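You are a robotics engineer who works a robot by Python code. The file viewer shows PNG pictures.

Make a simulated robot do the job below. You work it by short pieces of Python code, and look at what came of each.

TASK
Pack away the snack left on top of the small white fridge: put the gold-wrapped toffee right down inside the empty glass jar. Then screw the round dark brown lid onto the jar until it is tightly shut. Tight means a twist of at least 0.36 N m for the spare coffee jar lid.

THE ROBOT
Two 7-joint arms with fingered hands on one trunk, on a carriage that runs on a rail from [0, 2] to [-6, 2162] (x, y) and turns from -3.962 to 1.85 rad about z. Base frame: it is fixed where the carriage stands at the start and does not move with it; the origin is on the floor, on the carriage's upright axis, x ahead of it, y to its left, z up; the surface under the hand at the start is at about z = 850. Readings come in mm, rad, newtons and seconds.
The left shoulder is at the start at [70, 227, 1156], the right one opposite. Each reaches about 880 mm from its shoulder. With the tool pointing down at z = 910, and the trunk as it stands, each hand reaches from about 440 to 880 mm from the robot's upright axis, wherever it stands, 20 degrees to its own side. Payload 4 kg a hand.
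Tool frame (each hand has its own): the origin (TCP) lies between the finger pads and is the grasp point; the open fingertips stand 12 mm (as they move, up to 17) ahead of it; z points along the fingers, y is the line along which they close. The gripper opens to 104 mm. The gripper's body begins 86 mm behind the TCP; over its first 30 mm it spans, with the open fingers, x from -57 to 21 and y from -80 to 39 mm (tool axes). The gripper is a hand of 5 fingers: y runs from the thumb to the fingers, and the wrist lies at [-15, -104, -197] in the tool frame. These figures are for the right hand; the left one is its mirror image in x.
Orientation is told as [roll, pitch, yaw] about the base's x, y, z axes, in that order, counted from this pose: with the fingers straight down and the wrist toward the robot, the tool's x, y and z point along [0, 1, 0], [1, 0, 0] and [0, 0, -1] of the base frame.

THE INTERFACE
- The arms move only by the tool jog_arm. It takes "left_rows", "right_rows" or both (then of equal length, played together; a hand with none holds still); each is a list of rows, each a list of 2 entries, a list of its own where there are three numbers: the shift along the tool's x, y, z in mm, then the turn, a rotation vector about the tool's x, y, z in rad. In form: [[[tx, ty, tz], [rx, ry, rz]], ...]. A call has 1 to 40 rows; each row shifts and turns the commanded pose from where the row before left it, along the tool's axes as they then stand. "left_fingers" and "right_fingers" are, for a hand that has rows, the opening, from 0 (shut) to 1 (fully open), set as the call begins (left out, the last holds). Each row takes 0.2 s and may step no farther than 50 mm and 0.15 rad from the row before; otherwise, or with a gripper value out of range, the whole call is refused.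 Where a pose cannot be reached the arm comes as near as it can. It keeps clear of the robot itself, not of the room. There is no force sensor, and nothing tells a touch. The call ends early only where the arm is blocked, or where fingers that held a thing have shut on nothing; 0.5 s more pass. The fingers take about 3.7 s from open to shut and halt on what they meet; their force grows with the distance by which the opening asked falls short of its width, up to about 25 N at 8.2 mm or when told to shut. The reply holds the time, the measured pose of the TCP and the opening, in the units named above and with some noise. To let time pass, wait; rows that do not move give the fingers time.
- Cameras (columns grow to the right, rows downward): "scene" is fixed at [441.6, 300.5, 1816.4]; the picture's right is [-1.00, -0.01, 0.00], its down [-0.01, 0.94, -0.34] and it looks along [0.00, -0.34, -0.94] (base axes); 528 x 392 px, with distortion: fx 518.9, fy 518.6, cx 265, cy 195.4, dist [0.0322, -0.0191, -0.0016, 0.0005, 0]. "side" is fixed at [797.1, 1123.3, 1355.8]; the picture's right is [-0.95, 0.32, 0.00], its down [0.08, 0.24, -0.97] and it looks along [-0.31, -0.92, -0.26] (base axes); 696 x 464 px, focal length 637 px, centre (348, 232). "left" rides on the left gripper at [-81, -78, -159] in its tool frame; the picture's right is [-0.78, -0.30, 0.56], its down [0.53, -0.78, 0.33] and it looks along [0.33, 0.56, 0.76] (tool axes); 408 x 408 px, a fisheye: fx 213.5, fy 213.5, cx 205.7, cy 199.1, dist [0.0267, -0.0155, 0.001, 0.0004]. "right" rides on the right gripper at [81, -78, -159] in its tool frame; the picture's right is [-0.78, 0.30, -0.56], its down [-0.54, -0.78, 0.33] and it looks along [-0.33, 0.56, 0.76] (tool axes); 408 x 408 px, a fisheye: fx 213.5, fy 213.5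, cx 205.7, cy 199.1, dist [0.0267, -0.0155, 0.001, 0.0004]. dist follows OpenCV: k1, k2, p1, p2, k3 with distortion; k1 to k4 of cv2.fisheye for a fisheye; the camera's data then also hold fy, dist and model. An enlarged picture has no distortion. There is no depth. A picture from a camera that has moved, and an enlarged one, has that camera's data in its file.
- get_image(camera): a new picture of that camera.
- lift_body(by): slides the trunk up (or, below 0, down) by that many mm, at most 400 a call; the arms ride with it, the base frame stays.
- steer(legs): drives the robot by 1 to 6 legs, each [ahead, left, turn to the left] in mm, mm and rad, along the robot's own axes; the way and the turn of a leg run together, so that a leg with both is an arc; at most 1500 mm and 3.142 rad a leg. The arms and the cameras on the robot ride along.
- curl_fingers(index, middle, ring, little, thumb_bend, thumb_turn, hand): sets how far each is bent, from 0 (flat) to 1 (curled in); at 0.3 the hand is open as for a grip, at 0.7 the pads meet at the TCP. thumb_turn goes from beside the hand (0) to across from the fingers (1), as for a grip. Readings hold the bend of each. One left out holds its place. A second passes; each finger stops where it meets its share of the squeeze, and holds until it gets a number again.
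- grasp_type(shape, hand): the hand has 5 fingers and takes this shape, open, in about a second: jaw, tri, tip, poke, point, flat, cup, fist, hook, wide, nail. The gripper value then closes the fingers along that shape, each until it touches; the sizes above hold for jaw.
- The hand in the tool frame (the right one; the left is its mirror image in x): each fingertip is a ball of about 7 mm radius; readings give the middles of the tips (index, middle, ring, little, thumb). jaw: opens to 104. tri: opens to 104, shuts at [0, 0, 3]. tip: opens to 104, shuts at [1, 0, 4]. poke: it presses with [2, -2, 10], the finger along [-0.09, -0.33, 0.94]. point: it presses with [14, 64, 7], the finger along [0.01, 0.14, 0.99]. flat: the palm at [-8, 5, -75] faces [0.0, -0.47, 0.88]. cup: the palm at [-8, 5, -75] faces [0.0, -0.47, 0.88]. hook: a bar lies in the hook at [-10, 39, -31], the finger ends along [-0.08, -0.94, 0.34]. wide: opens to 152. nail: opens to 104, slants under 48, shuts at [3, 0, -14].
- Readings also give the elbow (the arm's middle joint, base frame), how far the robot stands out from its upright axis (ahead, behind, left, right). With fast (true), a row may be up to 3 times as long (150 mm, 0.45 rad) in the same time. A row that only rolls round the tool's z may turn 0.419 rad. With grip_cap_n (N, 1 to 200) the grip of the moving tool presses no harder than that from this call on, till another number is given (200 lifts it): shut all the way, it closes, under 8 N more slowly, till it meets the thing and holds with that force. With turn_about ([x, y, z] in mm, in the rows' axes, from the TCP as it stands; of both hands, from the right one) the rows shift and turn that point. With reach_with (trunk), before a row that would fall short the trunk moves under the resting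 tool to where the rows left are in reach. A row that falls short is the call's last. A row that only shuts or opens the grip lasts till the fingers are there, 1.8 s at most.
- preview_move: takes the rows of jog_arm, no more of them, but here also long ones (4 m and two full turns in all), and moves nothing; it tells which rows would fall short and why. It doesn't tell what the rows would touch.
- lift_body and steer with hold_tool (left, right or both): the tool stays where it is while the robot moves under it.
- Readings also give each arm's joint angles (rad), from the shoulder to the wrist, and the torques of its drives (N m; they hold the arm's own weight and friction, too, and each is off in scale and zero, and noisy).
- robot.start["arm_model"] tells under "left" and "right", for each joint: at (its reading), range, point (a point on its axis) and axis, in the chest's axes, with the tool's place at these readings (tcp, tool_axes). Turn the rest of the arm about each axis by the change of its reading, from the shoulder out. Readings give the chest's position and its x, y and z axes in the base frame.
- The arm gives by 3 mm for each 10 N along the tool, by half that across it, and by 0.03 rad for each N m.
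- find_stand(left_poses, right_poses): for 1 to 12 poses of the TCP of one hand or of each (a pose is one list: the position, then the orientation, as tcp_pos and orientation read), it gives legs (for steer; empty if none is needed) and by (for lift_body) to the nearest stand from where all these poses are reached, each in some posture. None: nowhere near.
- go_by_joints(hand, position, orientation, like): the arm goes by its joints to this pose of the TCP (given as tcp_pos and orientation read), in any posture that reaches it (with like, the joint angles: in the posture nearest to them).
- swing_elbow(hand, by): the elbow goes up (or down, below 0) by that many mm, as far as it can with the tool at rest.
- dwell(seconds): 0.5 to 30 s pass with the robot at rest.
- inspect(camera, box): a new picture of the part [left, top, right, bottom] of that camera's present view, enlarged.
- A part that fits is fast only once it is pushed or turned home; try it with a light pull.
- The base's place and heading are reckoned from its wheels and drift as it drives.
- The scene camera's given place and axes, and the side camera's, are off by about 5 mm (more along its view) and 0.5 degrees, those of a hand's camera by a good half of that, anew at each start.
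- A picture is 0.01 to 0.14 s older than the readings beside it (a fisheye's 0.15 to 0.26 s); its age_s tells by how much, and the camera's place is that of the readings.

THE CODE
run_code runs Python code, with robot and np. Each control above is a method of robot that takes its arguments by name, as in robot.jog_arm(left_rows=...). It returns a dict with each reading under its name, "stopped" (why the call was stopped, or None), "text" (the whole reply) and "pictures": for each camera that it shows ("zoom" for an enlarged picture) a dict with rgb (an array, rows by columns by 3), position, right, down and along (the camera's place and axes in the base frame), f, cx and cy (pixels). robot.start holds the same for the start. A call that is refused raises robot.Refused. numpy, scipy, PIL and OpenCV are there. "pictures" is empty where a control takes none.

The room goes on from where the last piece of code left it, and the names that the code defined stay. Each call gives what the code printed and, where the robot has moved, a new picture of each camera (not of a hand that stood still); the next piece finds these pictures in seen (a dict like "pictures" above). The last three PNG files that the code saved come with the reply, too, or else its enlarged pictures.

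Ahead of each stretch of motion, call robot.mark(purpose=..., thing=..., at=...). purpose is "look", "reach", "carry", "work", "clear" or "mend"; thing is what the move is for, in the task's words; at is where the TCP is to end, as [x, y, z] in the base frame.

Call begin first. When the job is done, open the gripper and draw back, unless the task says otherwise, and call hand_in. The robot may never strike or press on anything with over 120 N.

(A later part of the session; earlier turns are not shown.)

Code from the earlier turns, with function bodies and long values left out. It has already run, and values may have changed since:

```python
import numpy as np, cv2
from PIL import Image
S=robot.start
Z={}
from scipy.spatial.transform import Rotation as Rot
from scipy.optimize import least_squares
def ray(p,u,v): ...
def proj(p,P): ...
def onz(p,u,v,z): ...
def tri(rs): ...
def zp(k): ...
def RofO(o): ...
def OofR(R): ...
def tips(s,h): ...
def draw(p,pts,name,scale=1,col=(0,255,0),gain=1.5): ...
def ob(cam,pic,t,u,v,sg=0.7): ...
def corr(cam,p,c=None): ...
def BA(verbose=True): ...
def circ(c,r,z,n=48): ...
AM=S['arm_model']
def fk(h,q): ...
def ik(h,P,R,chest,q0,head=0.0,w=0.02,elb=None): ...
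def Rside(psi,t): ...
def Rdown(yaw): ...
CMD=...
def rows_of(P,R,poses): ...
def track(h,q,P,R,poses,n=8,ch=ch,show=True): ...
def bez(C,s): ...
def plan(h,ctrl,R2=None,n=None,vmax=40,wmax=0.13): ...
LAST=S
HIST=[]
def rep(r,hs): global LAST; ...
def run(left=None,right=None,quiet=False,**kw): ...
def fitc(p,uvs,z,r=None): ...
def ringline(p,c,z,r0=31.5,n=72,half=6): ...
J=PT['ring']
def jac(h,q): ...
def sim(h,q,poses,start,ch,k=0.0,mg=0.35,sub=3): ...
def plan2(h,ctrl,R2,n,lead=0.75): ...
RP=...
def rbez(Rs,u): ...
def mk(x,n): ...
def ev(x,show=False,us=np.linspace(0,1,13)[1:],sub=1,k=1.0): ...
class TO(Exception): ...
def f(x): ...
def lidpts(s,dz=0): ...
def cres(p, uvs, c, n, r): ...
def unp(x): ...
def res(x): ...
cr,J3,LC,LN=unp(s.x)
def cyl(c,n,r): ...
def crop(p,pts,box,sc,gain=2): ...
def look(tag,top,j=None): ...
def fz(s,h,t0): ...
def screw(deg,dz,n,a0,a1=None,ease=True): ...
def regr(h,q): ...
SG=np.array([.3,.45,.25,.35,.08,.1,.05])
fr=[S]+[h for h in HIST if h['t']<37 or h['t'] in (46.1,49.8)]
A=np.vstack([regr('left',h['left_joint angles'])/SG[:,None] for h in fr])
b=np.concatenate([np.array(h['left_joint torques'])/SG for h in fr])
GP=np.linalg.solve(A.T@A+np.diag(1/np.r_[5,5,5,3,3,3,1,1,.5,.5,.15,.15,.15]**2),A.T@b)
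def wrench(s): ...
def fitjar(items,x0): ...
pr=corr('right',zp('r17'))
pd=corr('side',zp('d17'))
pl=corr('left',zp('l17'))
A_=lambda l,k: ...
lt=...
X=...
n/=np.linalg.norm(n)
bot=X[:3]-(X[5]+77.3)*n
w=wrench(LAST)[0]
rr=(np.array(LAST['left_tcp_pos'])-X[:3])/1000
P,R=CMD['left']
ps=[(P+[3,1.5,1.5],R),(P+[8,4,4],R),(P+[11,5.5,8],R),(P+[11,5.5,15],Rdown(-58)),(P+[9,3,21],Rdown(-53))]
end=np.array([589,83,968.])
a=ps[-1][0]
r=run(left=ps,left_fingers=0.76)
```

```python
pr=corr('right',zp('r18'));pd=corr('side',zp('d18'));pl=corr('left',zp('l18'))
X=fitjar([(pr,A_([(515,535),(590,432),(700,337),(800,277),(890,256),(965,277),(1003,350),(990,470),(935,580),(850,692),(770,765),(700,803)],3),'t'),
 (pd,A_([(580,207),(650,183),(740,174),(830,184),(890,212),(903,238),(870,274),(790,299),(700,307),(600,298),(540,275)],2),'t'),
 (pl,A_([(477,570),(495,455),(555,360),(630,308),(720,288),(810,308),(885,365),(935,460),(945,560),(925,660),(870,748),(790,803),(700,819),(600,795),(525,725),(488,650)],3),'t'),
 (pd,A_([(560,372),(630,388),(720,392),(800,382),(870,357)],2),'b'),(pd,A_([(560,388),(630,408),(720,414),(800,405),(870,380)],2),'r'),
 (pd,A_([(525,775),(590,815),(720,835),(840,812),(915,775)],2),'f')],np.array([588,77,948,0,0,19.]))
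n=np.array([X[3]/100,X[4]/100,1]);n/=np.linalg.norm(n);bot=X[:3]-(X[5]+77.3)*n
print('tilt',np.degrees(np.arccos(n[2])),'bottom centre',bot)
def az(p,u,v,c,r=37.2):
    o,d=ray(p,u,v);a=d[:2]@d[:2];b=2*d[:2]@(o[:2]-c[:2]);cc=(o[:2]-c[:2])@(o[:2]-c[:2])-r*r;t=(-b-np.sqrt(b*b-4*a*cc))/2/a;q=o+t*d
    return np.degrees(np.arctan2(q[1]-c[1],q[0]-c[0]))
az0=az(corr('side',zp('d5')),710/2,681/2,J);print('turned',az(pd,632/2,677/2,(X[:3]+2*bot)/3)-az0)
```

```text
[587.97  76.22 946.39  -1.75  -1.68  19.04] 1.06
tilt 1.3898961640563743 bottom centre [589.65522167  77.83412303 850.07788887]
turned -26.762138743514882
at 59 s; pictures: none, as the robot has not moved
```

```python
for nm,a,b in [('thumb mcp',(905,975),(982,325)),('pip',(878,263),(470,327)),('dip',(753,280),(470,428))]:
    q,e=tri([ray(pl,a[0]/3,a[1]/3),ray(pd,b[0]/2,b[1]/2)]);d=q[:2]-X[:2];print(nm,q.round(),e,'az',round(np.degrees(np.arctan2(d[1],d[0]))),'r',round(np.linalg.norm(d)))
P,R=CMD['right'];a0=np.array([588.6,76.8,0]);ps=[]
for t in np.linspace(0,1,7)[1:]:
    u=3*t*t-2*t**3;Q=Rot.from_euler('z',np.radians(18)*u).as_matrix()
    ps.append((a0+Q@(P-a0)+np.array([0,7,0.8])*u,Q@R))
print(sim('right',LAST['right_joint angles'],ps,CMD['right'],np.array(LAST['chest position']),1,.27)[-1][1][[3,5]].round())
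assert 'every row is in reach' in robot.preview_move(right_rows=rows_of(P,R,ps))['text']
robot.mark(purpose='mend',thing='glass jar',at=ps[-1][0].tolist())
r=run(right=ps)
look('19',np.array([588.2,83.1,947.0]),np.array([588.4,83.3,928.2]))
draw(corr('left',zp('l19')),circ([588.2,83.1],32.5,947),'c.png',3,gain=2)
```

```text
thumb mcp [538.  65. 920.] [0.6, 0.6] az -167 r 51
pip [627.  56. 928.] [0.1, 0.1] az -28 r 44
dip [632.  79. 919.] [0.4, 0.4] az 3 r 44
[[ 270. -322.  898.]
 [ 480.  -83.  938.]]
t 60.5 stopped None chest [0.6, 2.2, 1156.3]
right cmd [591.5 107.3 901.8] [ 1.309  0.    -0.035]
   tcp_pos [590.5, 108.3, 902.1]
   orientation [1.312, 0.008, -0.037]
   finger_gap 53.4
   bend [0.52, 0.5, 0.48, 0.47, 0.5, 1.0]
   fingertips [[6.0, 31.0, 2.4], [-11.3, 34.1, 2.7], [-27.5, 36.7, 1.3], [-41.2, 39.8, -11.7], [-3.8, -36.7, 1.8]]
   joint angles [0.62, 0.342, -0.916, 1.625, 0.649, -0.391, 1.459]
   joint torques [13.63, 1.1, 4.33, 4.82, -0.1, 1.03, -0.15]
   elbow [268.8, -322.6, 899.2]
at 60 s; pictures: scene, right, side, a.png, b.png, c.png
```

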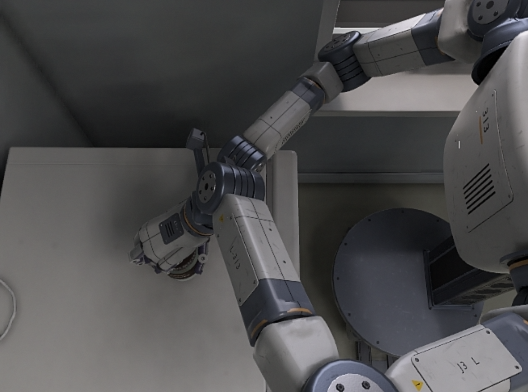

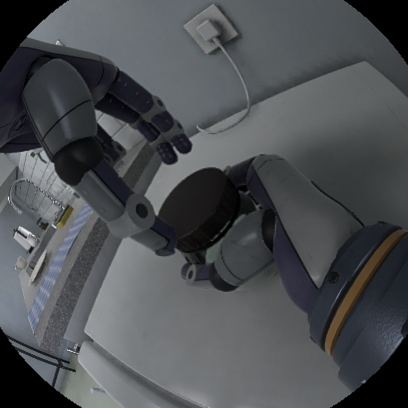

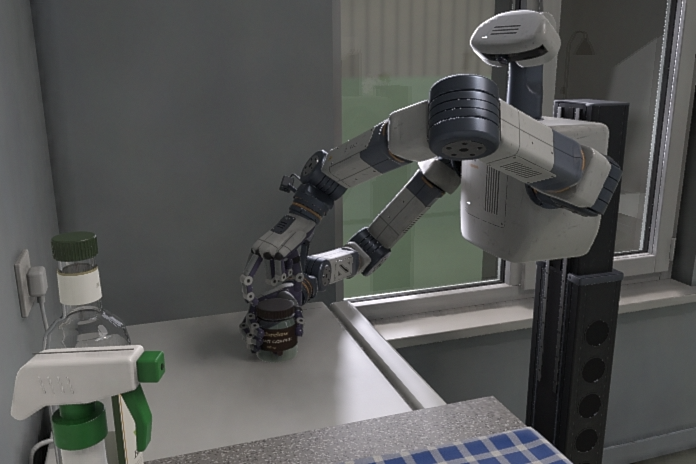

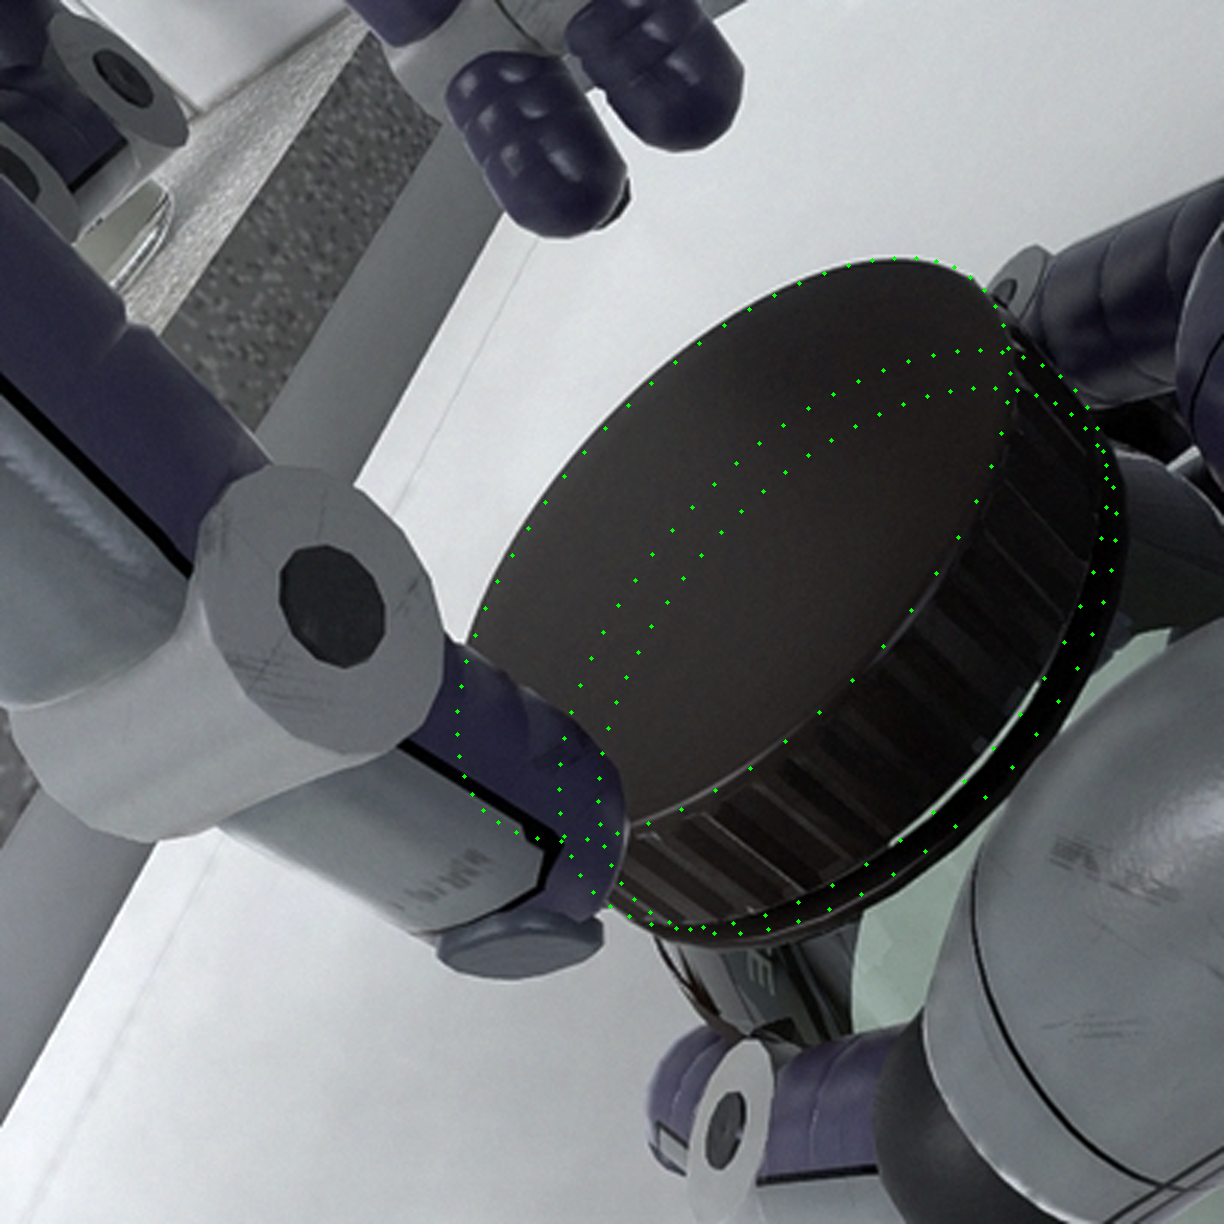

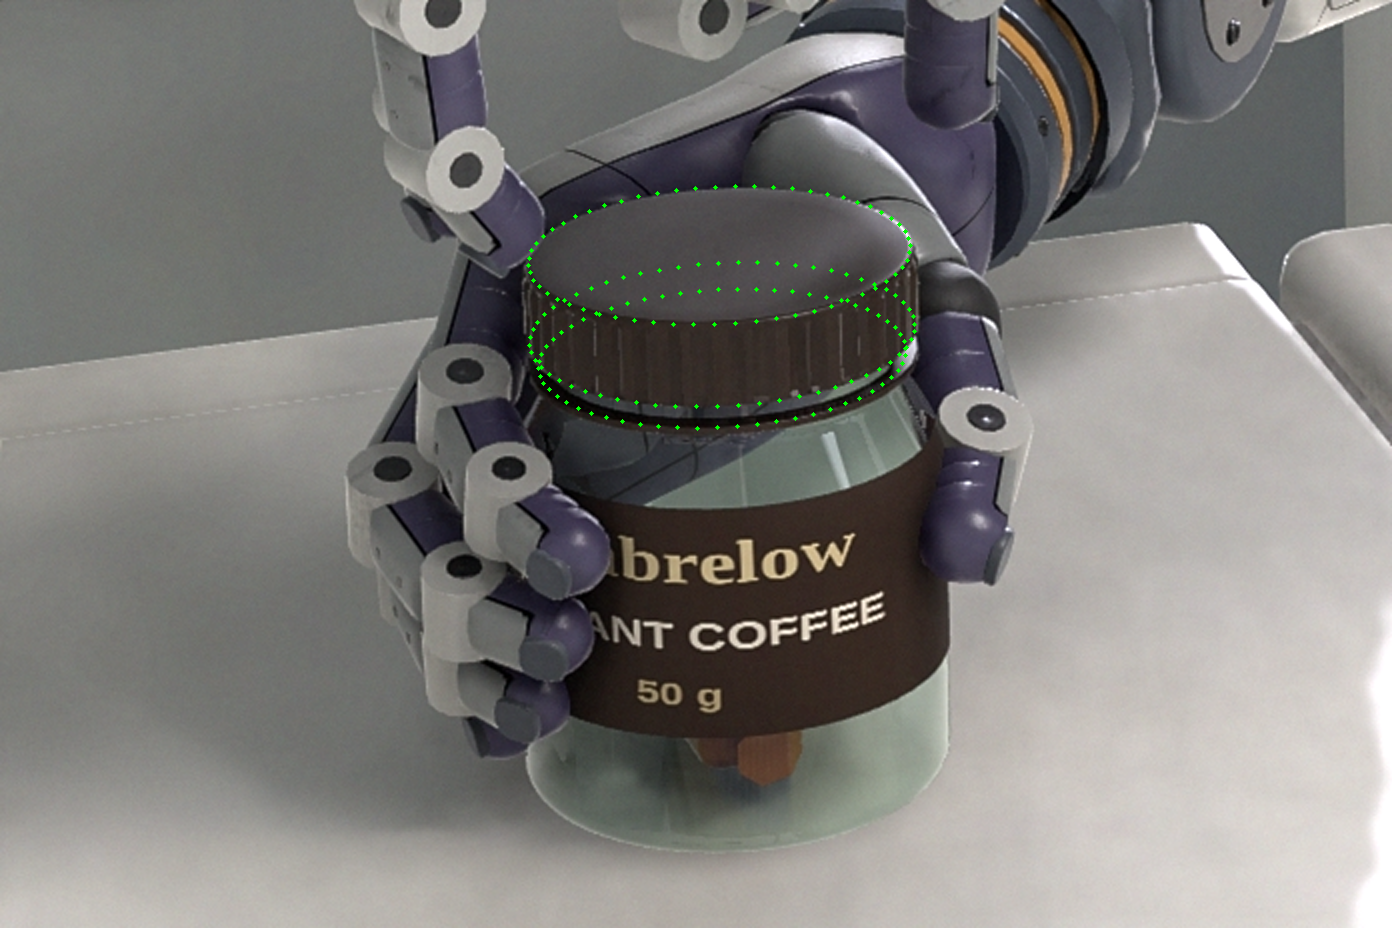

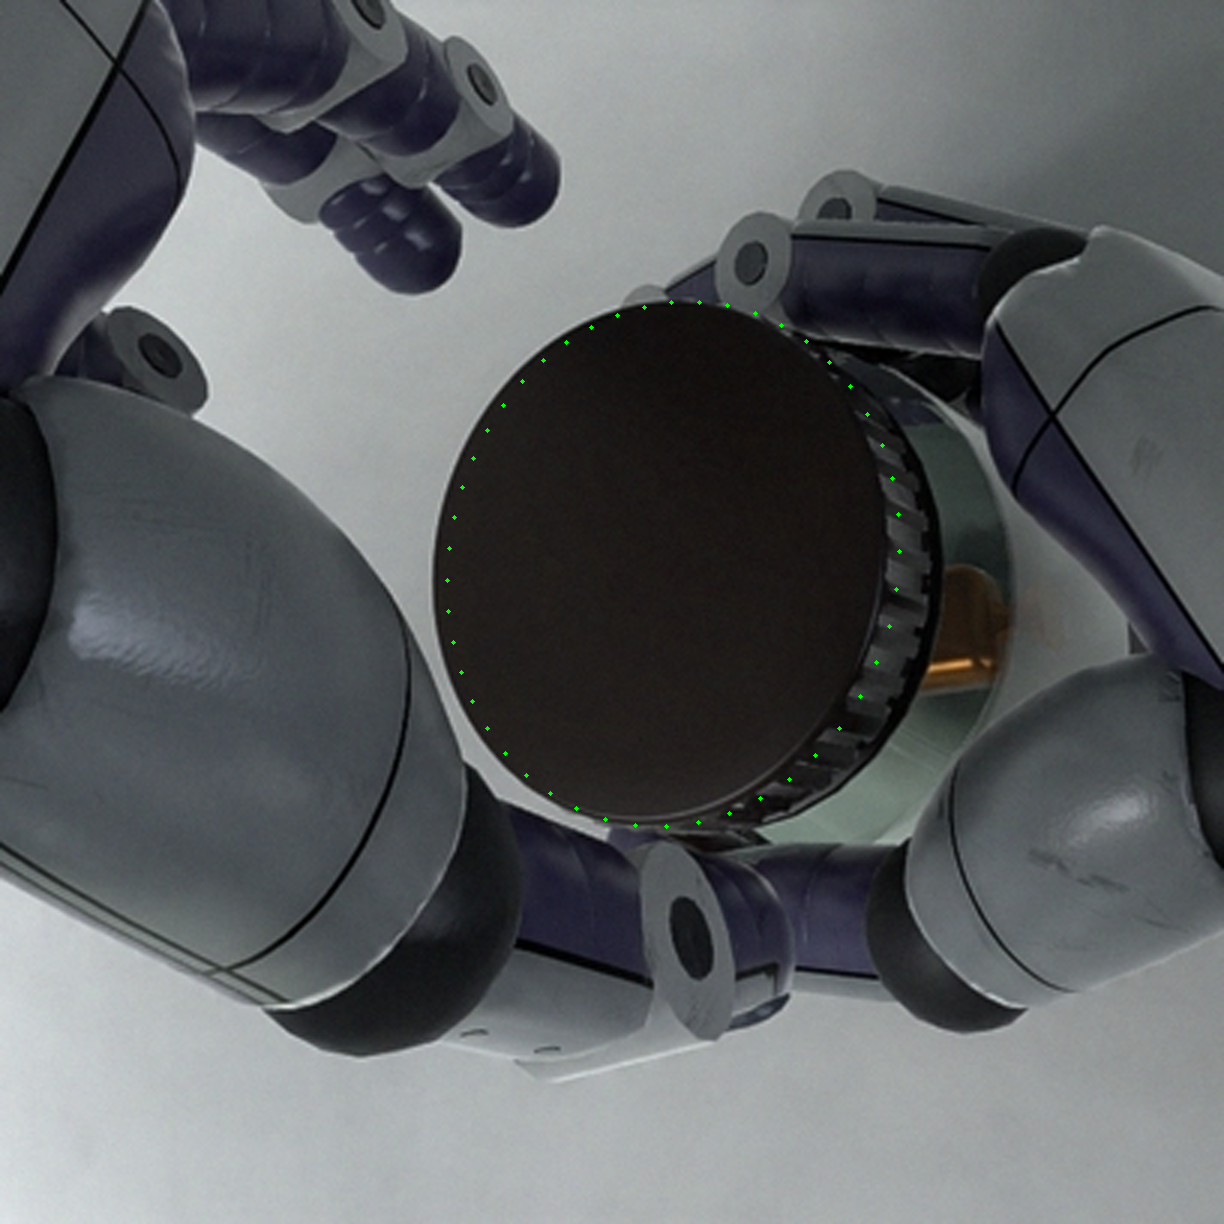

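```python
AX=np.array([588.7,84.4]);RG=Rdown(30);G3=np.array([AX[0],AX[1],944.8])-RG@[1.5,0,0]
robot.mark(purpose='reach',thing='round dark brown lid',at=G3.tolist())
r=run(left=plan('left',[G3],RG,n=4),left_fingers=0.72,quiet=True)
def twist(s):
    w,sd=wrench(s);rr=np.r_[np.array(s['left_tcp_pos'][:2])-[588,84.4],0]/1000
    print('  pos',s['left_tcp_pos'],'yaw',s['left_orientation'][2],'gap',s['left_finger_gap'],'tq',s['left_joint torques'],'w',w,'\n  tips',[s['left_fingertips'][i] for i in (0,1,4)],'\n  right',s['right_tcp_pos'],s['right_orientation'],s['right_joint torques'])
    t=-(w[5]+np.cross(rr,w[:3])[2]);print('  clockwise twist',round(t,2),'+-',sd);return t
twist(r)
r=run(left=[CMD['left']],left_fingers=0.0,grip_cap_n=200,quiet=True);twist(r)
Z['r20']=robot.inspect(camera='right',box=[110,140,250,280]);Z['d20']=robot.inspect(camera='side',box=[228,280,318,370]);Z['l20']=robot.inspect(camera='left',box=[145,175,285,315])
robot.mark(purpose='work',thing='round dark brown lid',at=G3.tolist())
r=run(left=screw(6,-0.2,3,AX),quiet=True);twist(r)
look('21',np.array([588.2,83.6,947.0]),np.array([588.4,83.6,928.2]))
Image.fromarray(np.hstack([crop(zp(k),None,[90,40,330,320],3,2.5) for k in ('l20','l21')])).save('c.png')
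Image.fromarray(np.hstack([crop(zp(k),None,[240,70,500,400],3,2.5) for k in ('d20','d21')])).save('b.png')
Image.fromarray(np.hstack([crop(zp(k),None,[150,70,400,360],3,3) for k in ('r20','r21')])).save('a.png')
```

```text
t 61.6 stopped None chest [0.3, 2.3, 1156.3]
  pos [588.4, 84.1, 947.5] yaw 0.523 gap 74.2 tq [12.18, -1.27, 4.77, -4.32, -0.98, -0.29, 0.15] w [ 1.92 -0.54 -0.82  0.08  0.1   0.13] 
  tips [[-9.5, 45.0, 3.7], [8.8, 43.9, 3.9], [-0.1, -45.3, 3.3]] 
  right [591.3, 107.5, 901.7] [1.308, 0.003, -0.037] [12.99, 1.08, 3.63, 3.97, -0.14, 0.95, -0.29]
  clockwise twist -0.13 +- 0.08
t 63.2 stopped None chest [0.4, 2.2, 1156.3]
  pos [588.6, 83.6, 947.2] yaw 0.523 gap 55.2 tq [12.45, -0.68, 5.06, -4.29, -0.68, -0.29, 0.02] w [ 0.36 -0.03  0.45 -0.01  0.21  0.02] 
  tips [[-8.6, 36.0, 3.8], [9.0, 35.6, 3.9], [-1.0, -37.3, 3.2]] 
  right [591.3, 107.3, 901.9] [1.31, 0.002, -0.038] [12.61, 0.95, 5.04, 3.87, -0.37, 0.87, -0.16]
  clockwise twist -0.02 +- 0.08
t 64.3 stopped None chest [0.2, 2.4, 1156.3]
  pos [588.2, 84.1, 947.1] yaw 0.429 gap 53.7 tq [11.56, -1.31, 5.53, -2.11, -0.72, 0.19, -0.07] w [-0.81 -1.47 -0.71 -0.01  0.02 -0.21] 
  tips [[-8.4, 35.5, 3.5], [10.0, 36.4, 3.4], [-2.9, -37.3, 2.8]] 
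  right [591.1, 106.6, 903.1] [1.31, -0.001, -0.043] [11.85, -1.34, 3.63, 4.62, -0.23, 0.68, -0.25]
  clockwise twist 0.21 +- 0.08
at 64 s; pictures: scene, left, side, c.png, b.png, a.png
```

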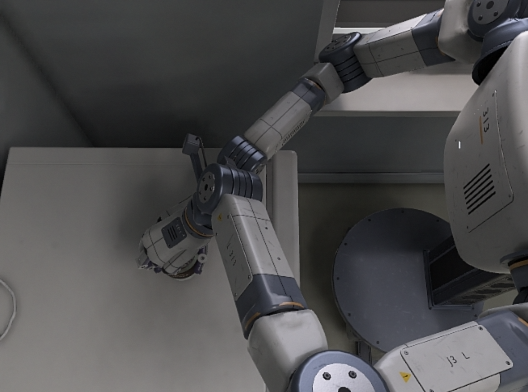

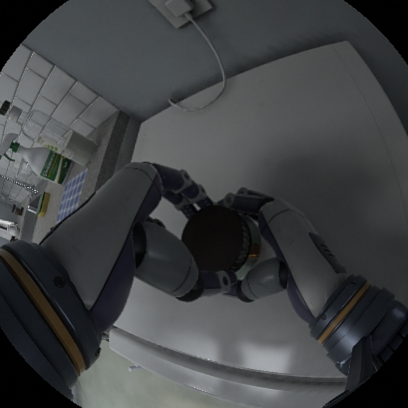

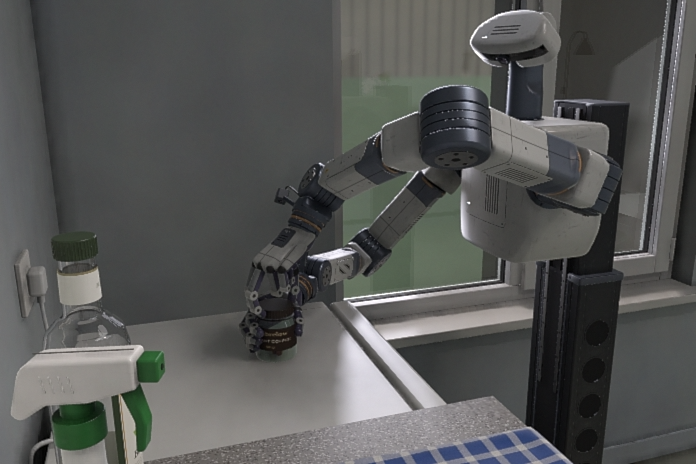

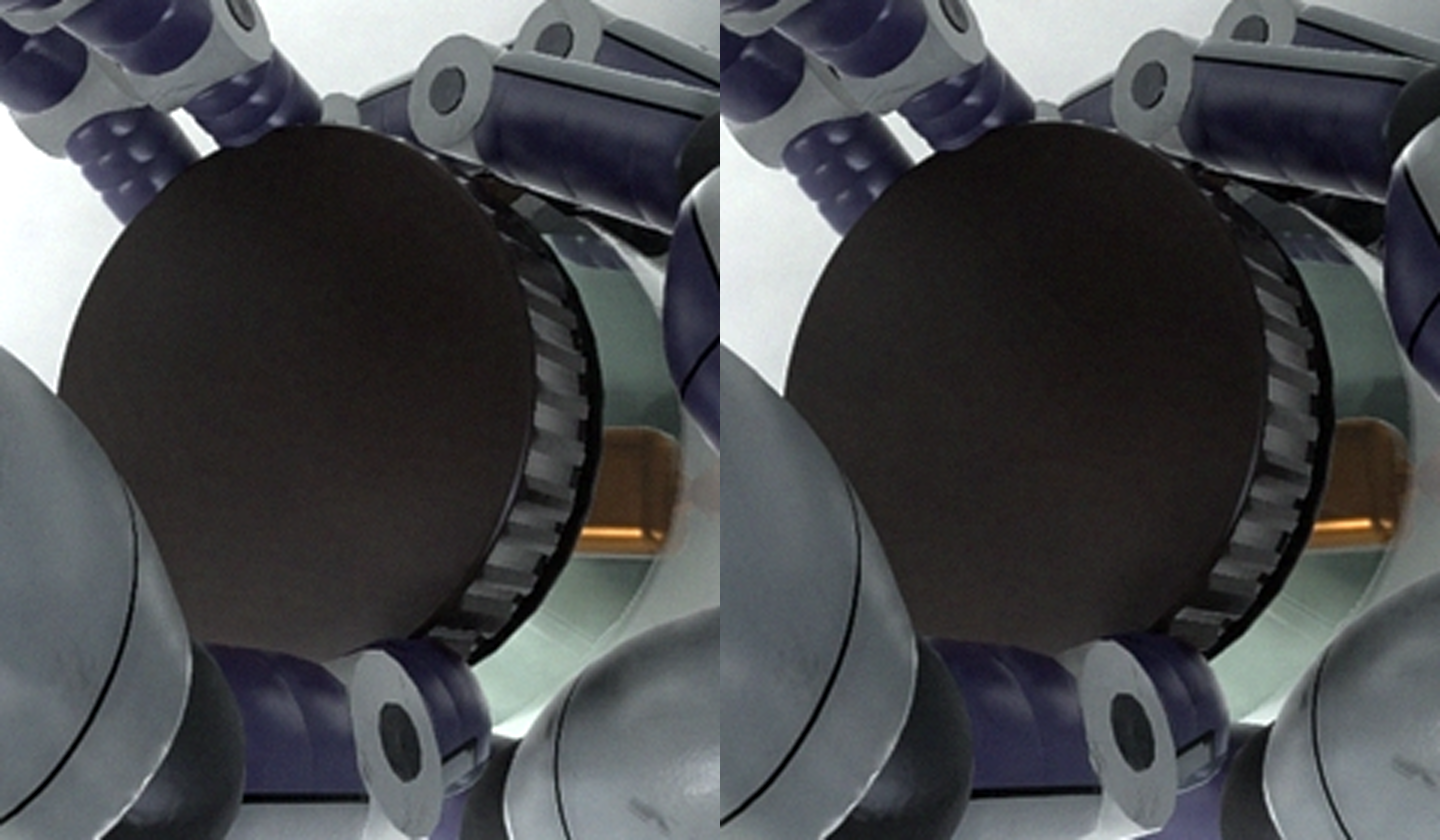

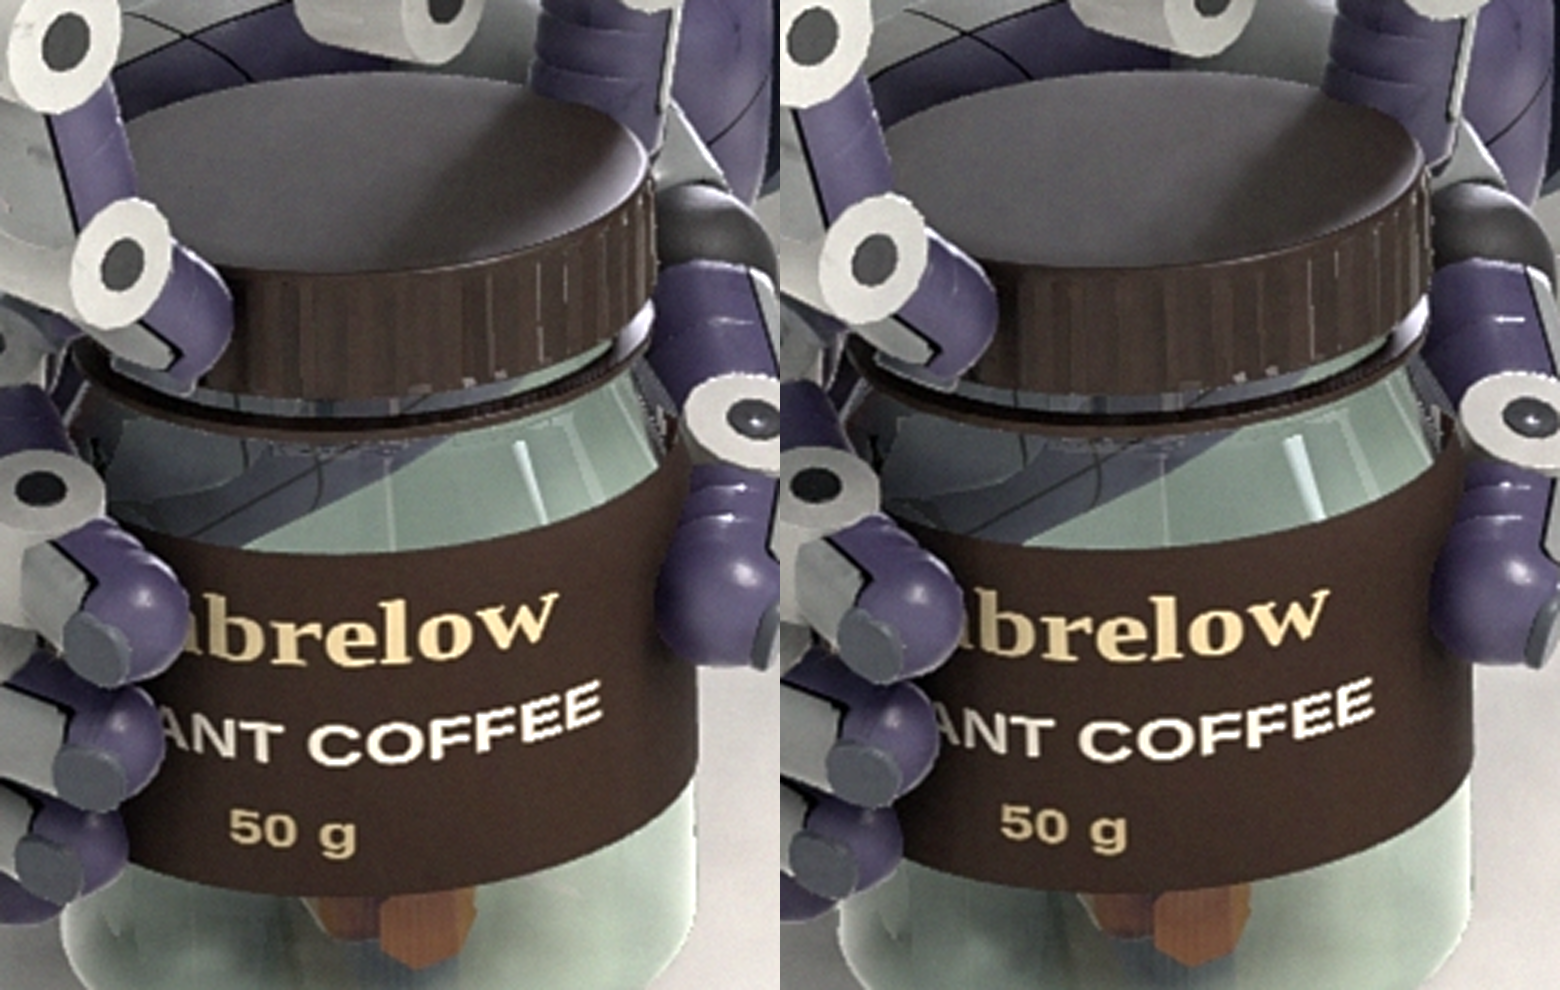

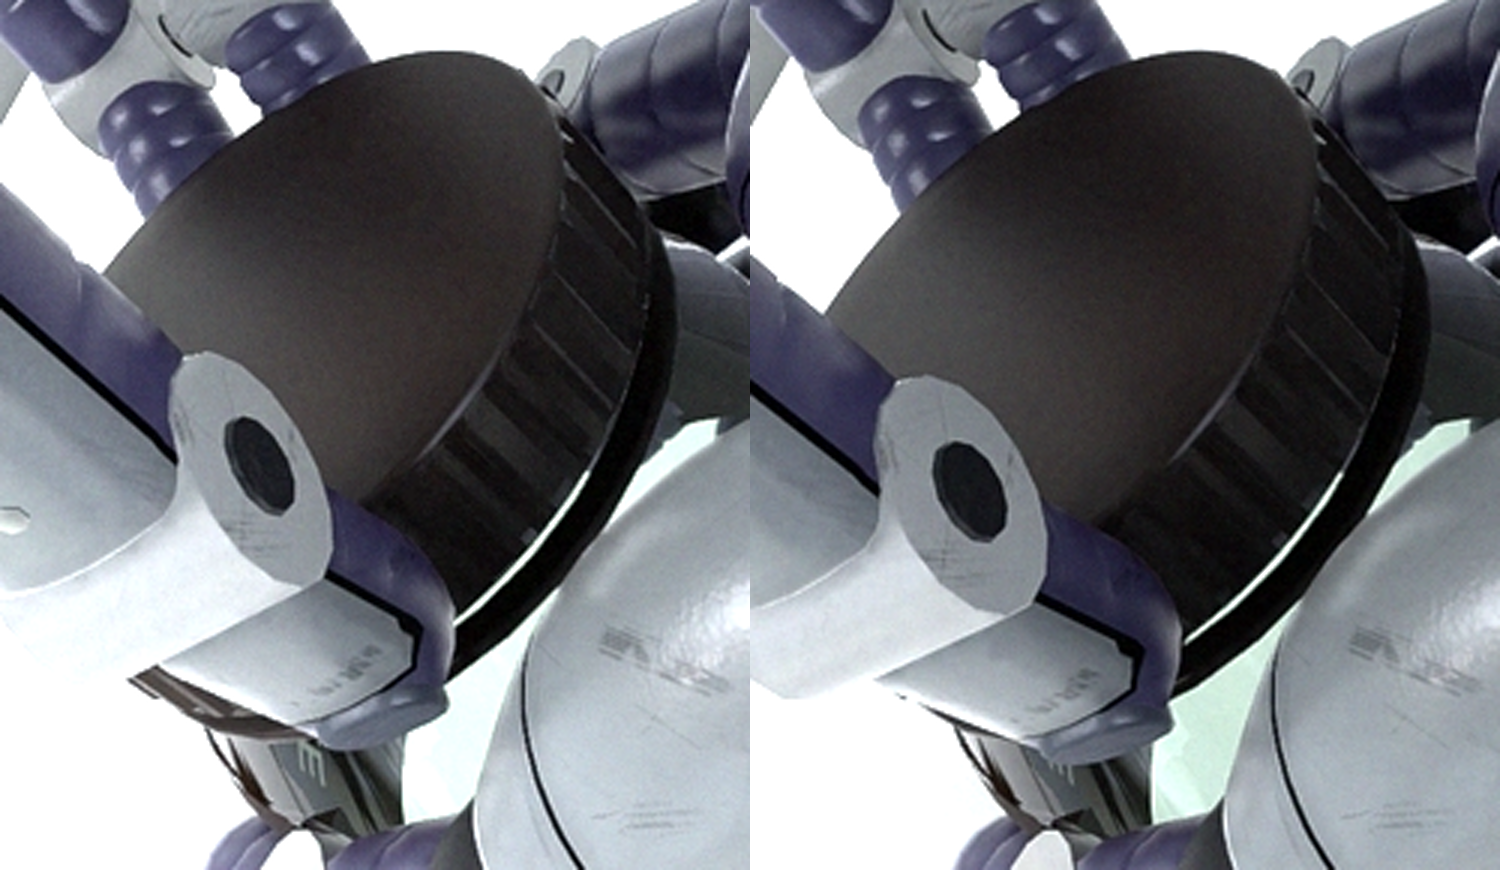

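```python
r=run(left=screw(8,-0.2,3,AX),quiet=True);twist(r);print('cmd yaw',OofR(CMD['left'][1])[2])
look('22',np.array([588.2,83.6,947.0]),np.array([588.4,83.6,928.2]))
Image.fromarray(np.hstack([crop(zp(k),None,[90,40,330,320],3,2.5) for k in ('l21','l22')])).save('c.png')
Image.fromarray(np.hstack([crop(zp(k),None,[240,70,500,400],3,2.5) for k in ('d21','d22')])).save('b.png')
Image.fromarray(np.hstack([crop(zp(k),None,[150,70,400,360],3,4) for k in ('r21','r22')])).save('a.png')
```

```text
t 65.5 stopped None chest [0.4, 2.4, 1155.8]
  pos [588.9, 83.7, 947.0] yaw 0.304 gap 52.9 tq [10.98, -1.94, 4.78, -1.68, -0.48, 0.08, -0.45] w [-2.52  0.04 -1.21  0.03  0.06 -0.54] 
  tips [[-8.1, 36.7, 3.6], [10.2, 35.2, 3.9], [-5.1, -36.9, 2.7]] 
  right [590.9, 105.6, 904.1] [1.306, -0.008, -0.056] [12.6, -0.01, 3.01, 4.44, -0.06, 0.52, -0.19]
  clockwise twist 0.54 +- 0.08
cmd yaw 0.2792526803190924
at 65 s; pictures: scene, left, side, c.png, b.png, a.png
```

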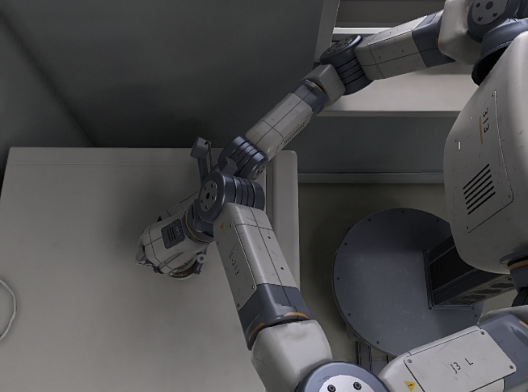

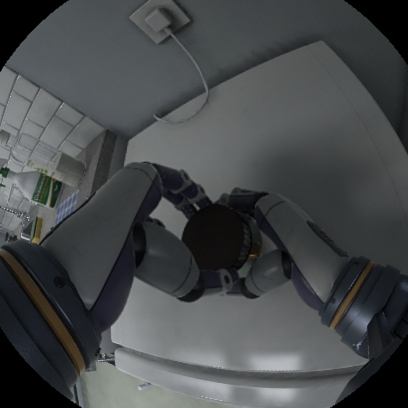

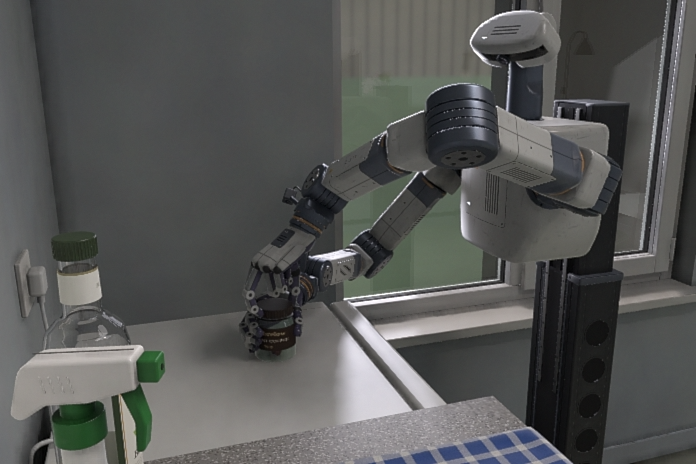

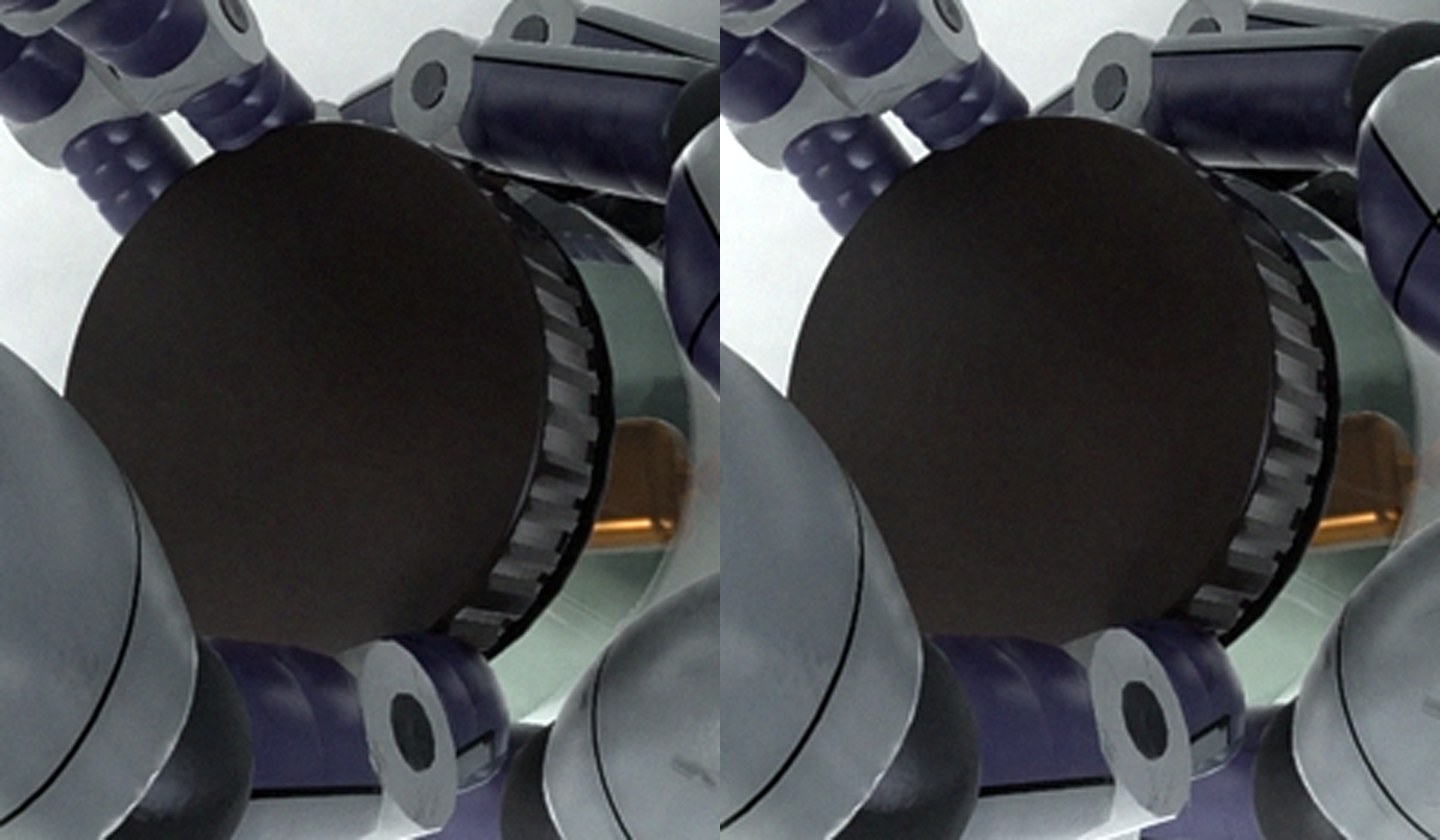

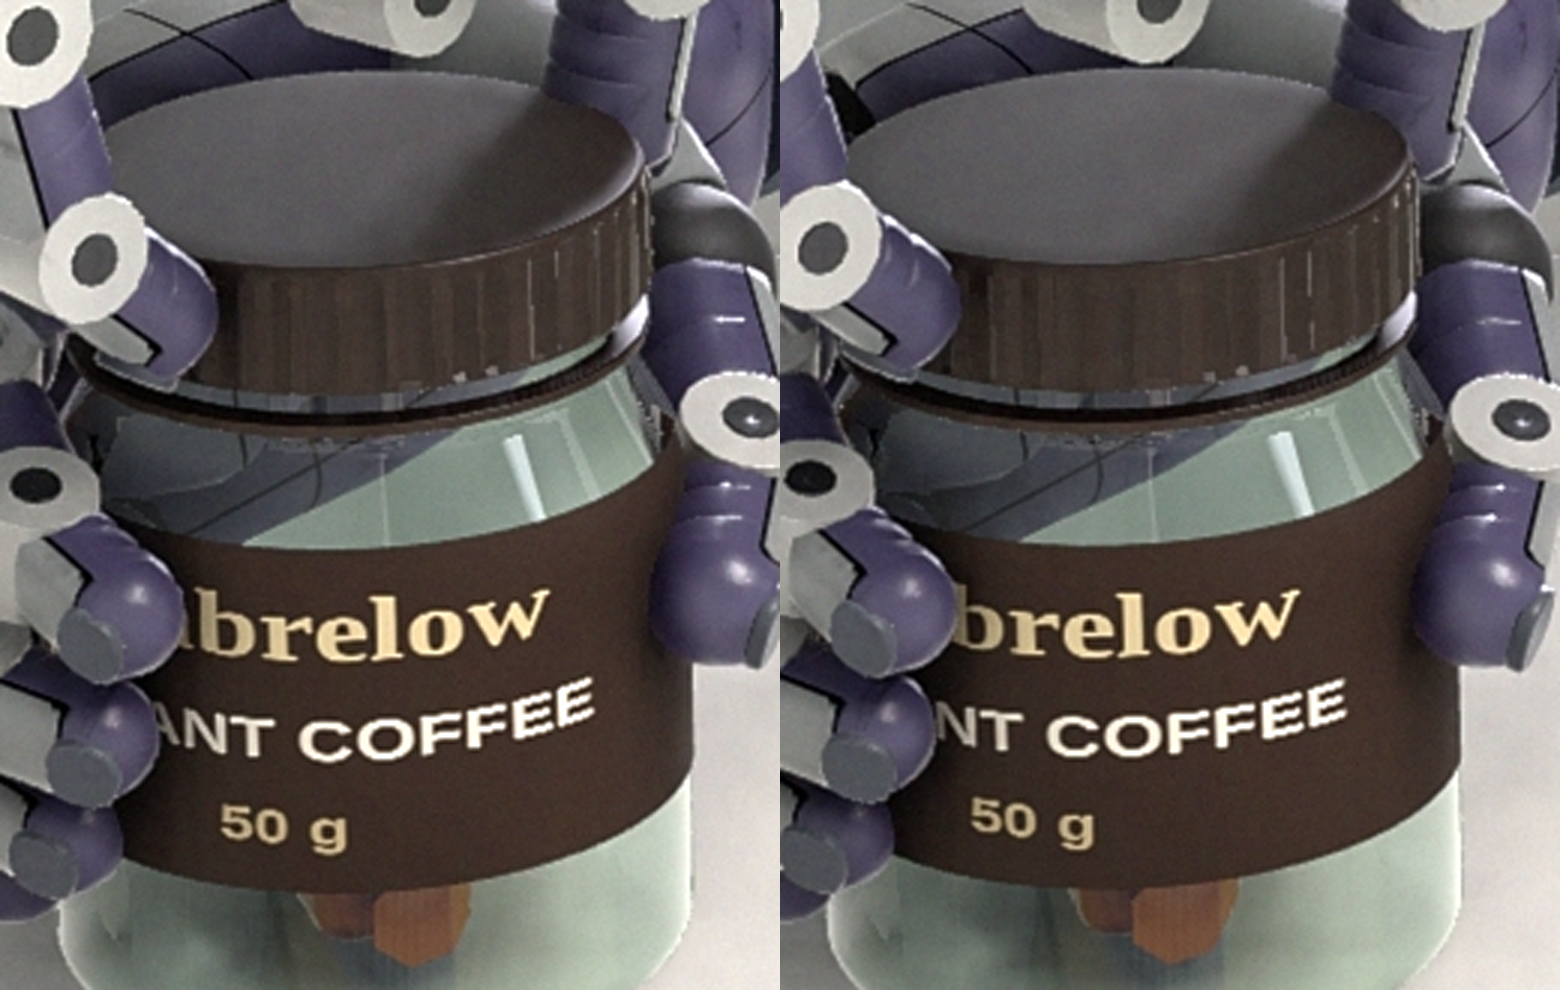

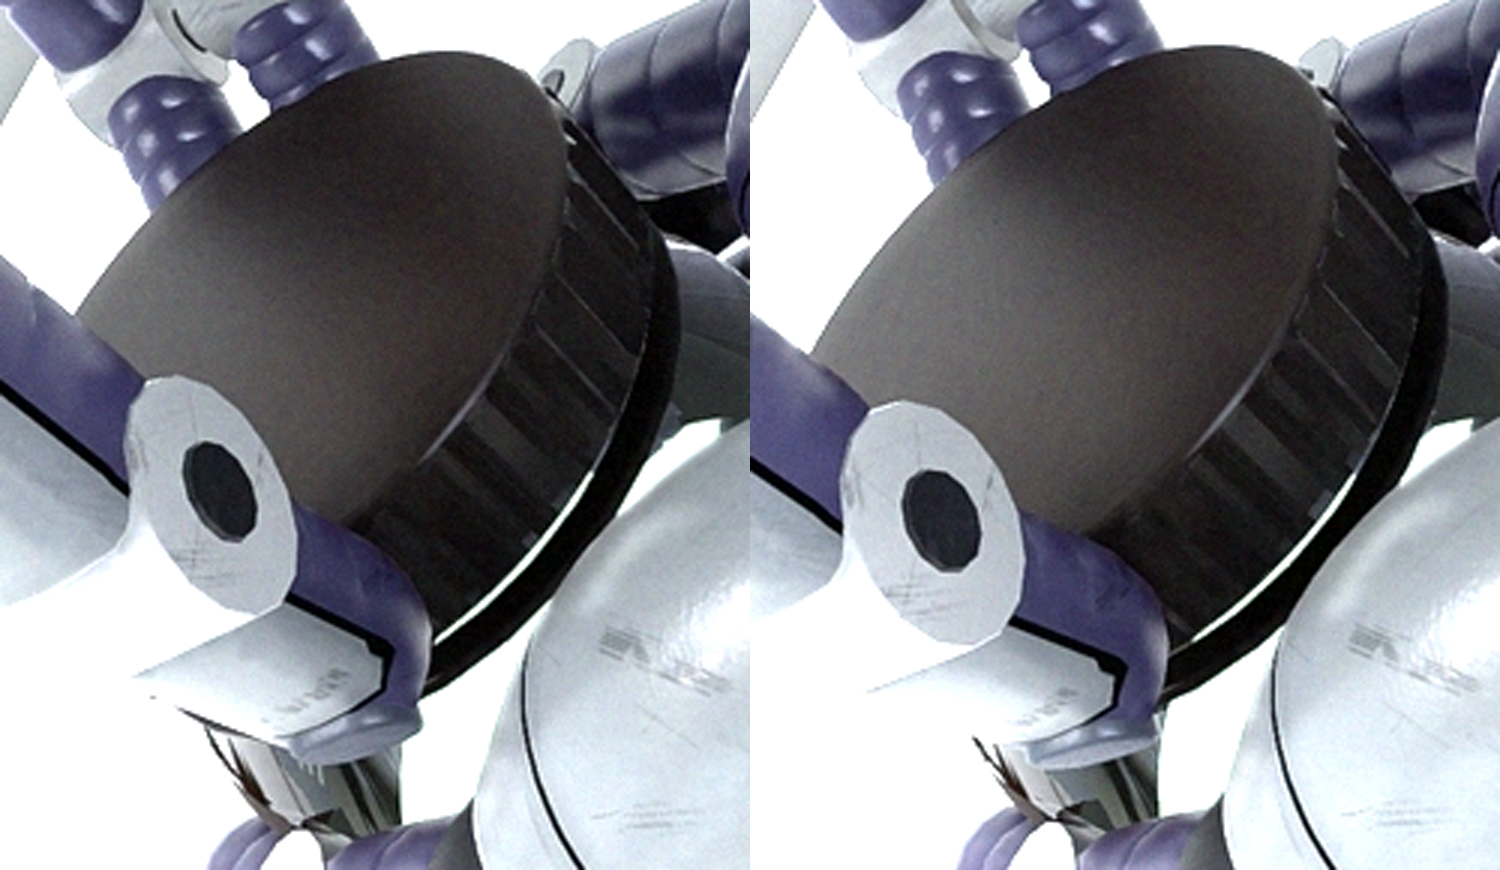

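```python
endL=np.array([560,235,1060.])
robot.mark(purpose='clear',thing='round dark brown lid',at=endL.tolist())
r=run(left=[CMD['left']],left_fingers=0.76,quiet=True);print(r['left_finger_gap'])
assert r['left_finger_gap']>72
P=CMD['left'][0]
r=run(left=plan('left',[P+[0,0,70],[580,130,1050],endL],Rdown(5),n=10))
print('right',r['right_tcp_pos'],r['right_orientation'],r['right_elbow'])
JF=np.array([588,84.])
def chk(ps):
    for (P,R),(q,pts) in zip(ps,sim('right',LAST['right_joint angles'],ps,CMD['right'],np.array(LAST['chest position']),1,0.27)):
        W=P+RP@R.T
        dj=np.hypot(np.maximum(0,np.linalg.norm(W[:,:2]-JF,axis=1)-37),np.maximum(0,W[:,2]-948))
        print(P.round(),'elb',pts[3].round(),'wr',pts[5].round(),'djar',dj[[0,1,2,3,4,8]].round(),'minz',round(W[:,2].min()))
P=CMD['right'][0]
psR=plan('right',[P+[0,-45,15],[600,35,960],[610,25,1010]],Rside(62,20),n=11);chk(psR)
```

```text
t 66.8 stopped None chest [0.5, 2.2, 1155.8]
78.2
t 69.3 stopped None chest [0.5, 2.3, 1156.7]
left cmd [ 560.  235. 1060.] [0.    0.    0.087]
   tcp_pos [558.7, 234.5, 1060.9]
   orientation [-0.003, -0.004, 0.09]
   finger_gap 78.3
   bend [0.39, 0.39, 0.95, 0.96, 0.41, 0.98]
   fingertips [[-8.9, 47.4, 4.3], [9.5, 47.6, 3.8], [24.7, -6.5, -56.6], [36.3, -7.9, -62.2], [-0.2, -48.4, 2.7]]
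   joint angles [2.244, 0.916, -2.093, 1.976, 1.349, -1.154, 1.185]
   joint torques [9.4, -5.29, 5.68, -5.05, -0.72, 0.06, 0.1]
   elbow [250.8, 485.5, 1285.7]
right [590.6, 106.2, 902.8] [1.305, -0.001, -0.036] [271.7, -324.8, 900.5]
[591. 104. 903.] elb [ 267. -323.  897.] wr [478. -85. 940.] djar [29. 27. 23. 25. 18. 18.] minz 866
[592.  96. 906.] elb [ 259. -323.  892.] wr [473. -90. 945.] djar [27. 26. 25. 22. 23. 26.] minz 870
[592.  84. 913.] elb [ 249. -323.  885.] wr [466. -97. 953.] djar [27. 28. 31. 19. 29. 38.] minz 877
[594.  70. 923.] elb [ 240. -321.  879.] wr [ 458. -103.  966.] djar [30. 34. 41. 16. 37. 51.] minz 887
[596.  57. 937.] elb [ 234. -318.  874.] wr [ 450. -107.  982.] djar [38. 44. 53. 14. 44. 63.] minz 901
[599.  46. 953.] elb [ 232. -312.  870.] wr [ 444. -108. 1000.] djar [49. 54. 64. 13. 53. 76.] minz 918
[602.  38. 970.] elb [ 234. -304.  869.] wr [ 438. -106. 1018.] djar [63. 64. 74. 24. 64. 89.] minz 935
[605.  32. 985.] elb [ 238. -295.  869.] wr [ 434. -103. 1036.] djar [ 77.  72.  82.  38.  75. 101.] minz 950
[608.  28. 998.] elb [ 243. -287.  870.] wr [ 431.  -99. 1050.] djar [ 89.  81.  88.  50.  85. 111.] minz 964
[ 609.   26. 1007.] elb [ 248. -281.  872.] wr [ 429.  -96. 1060.] djar [ 98.  87.  93.  58.  92. 117.] minz 973
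[ 610.   25. 1010.] elb [ 249. -279.  872.] wr [ 428.  -94. 1063.] djar [101.  89.  95.  62.  95. 120.] minz 976
at 69 s; pictures: scene, left, side
```

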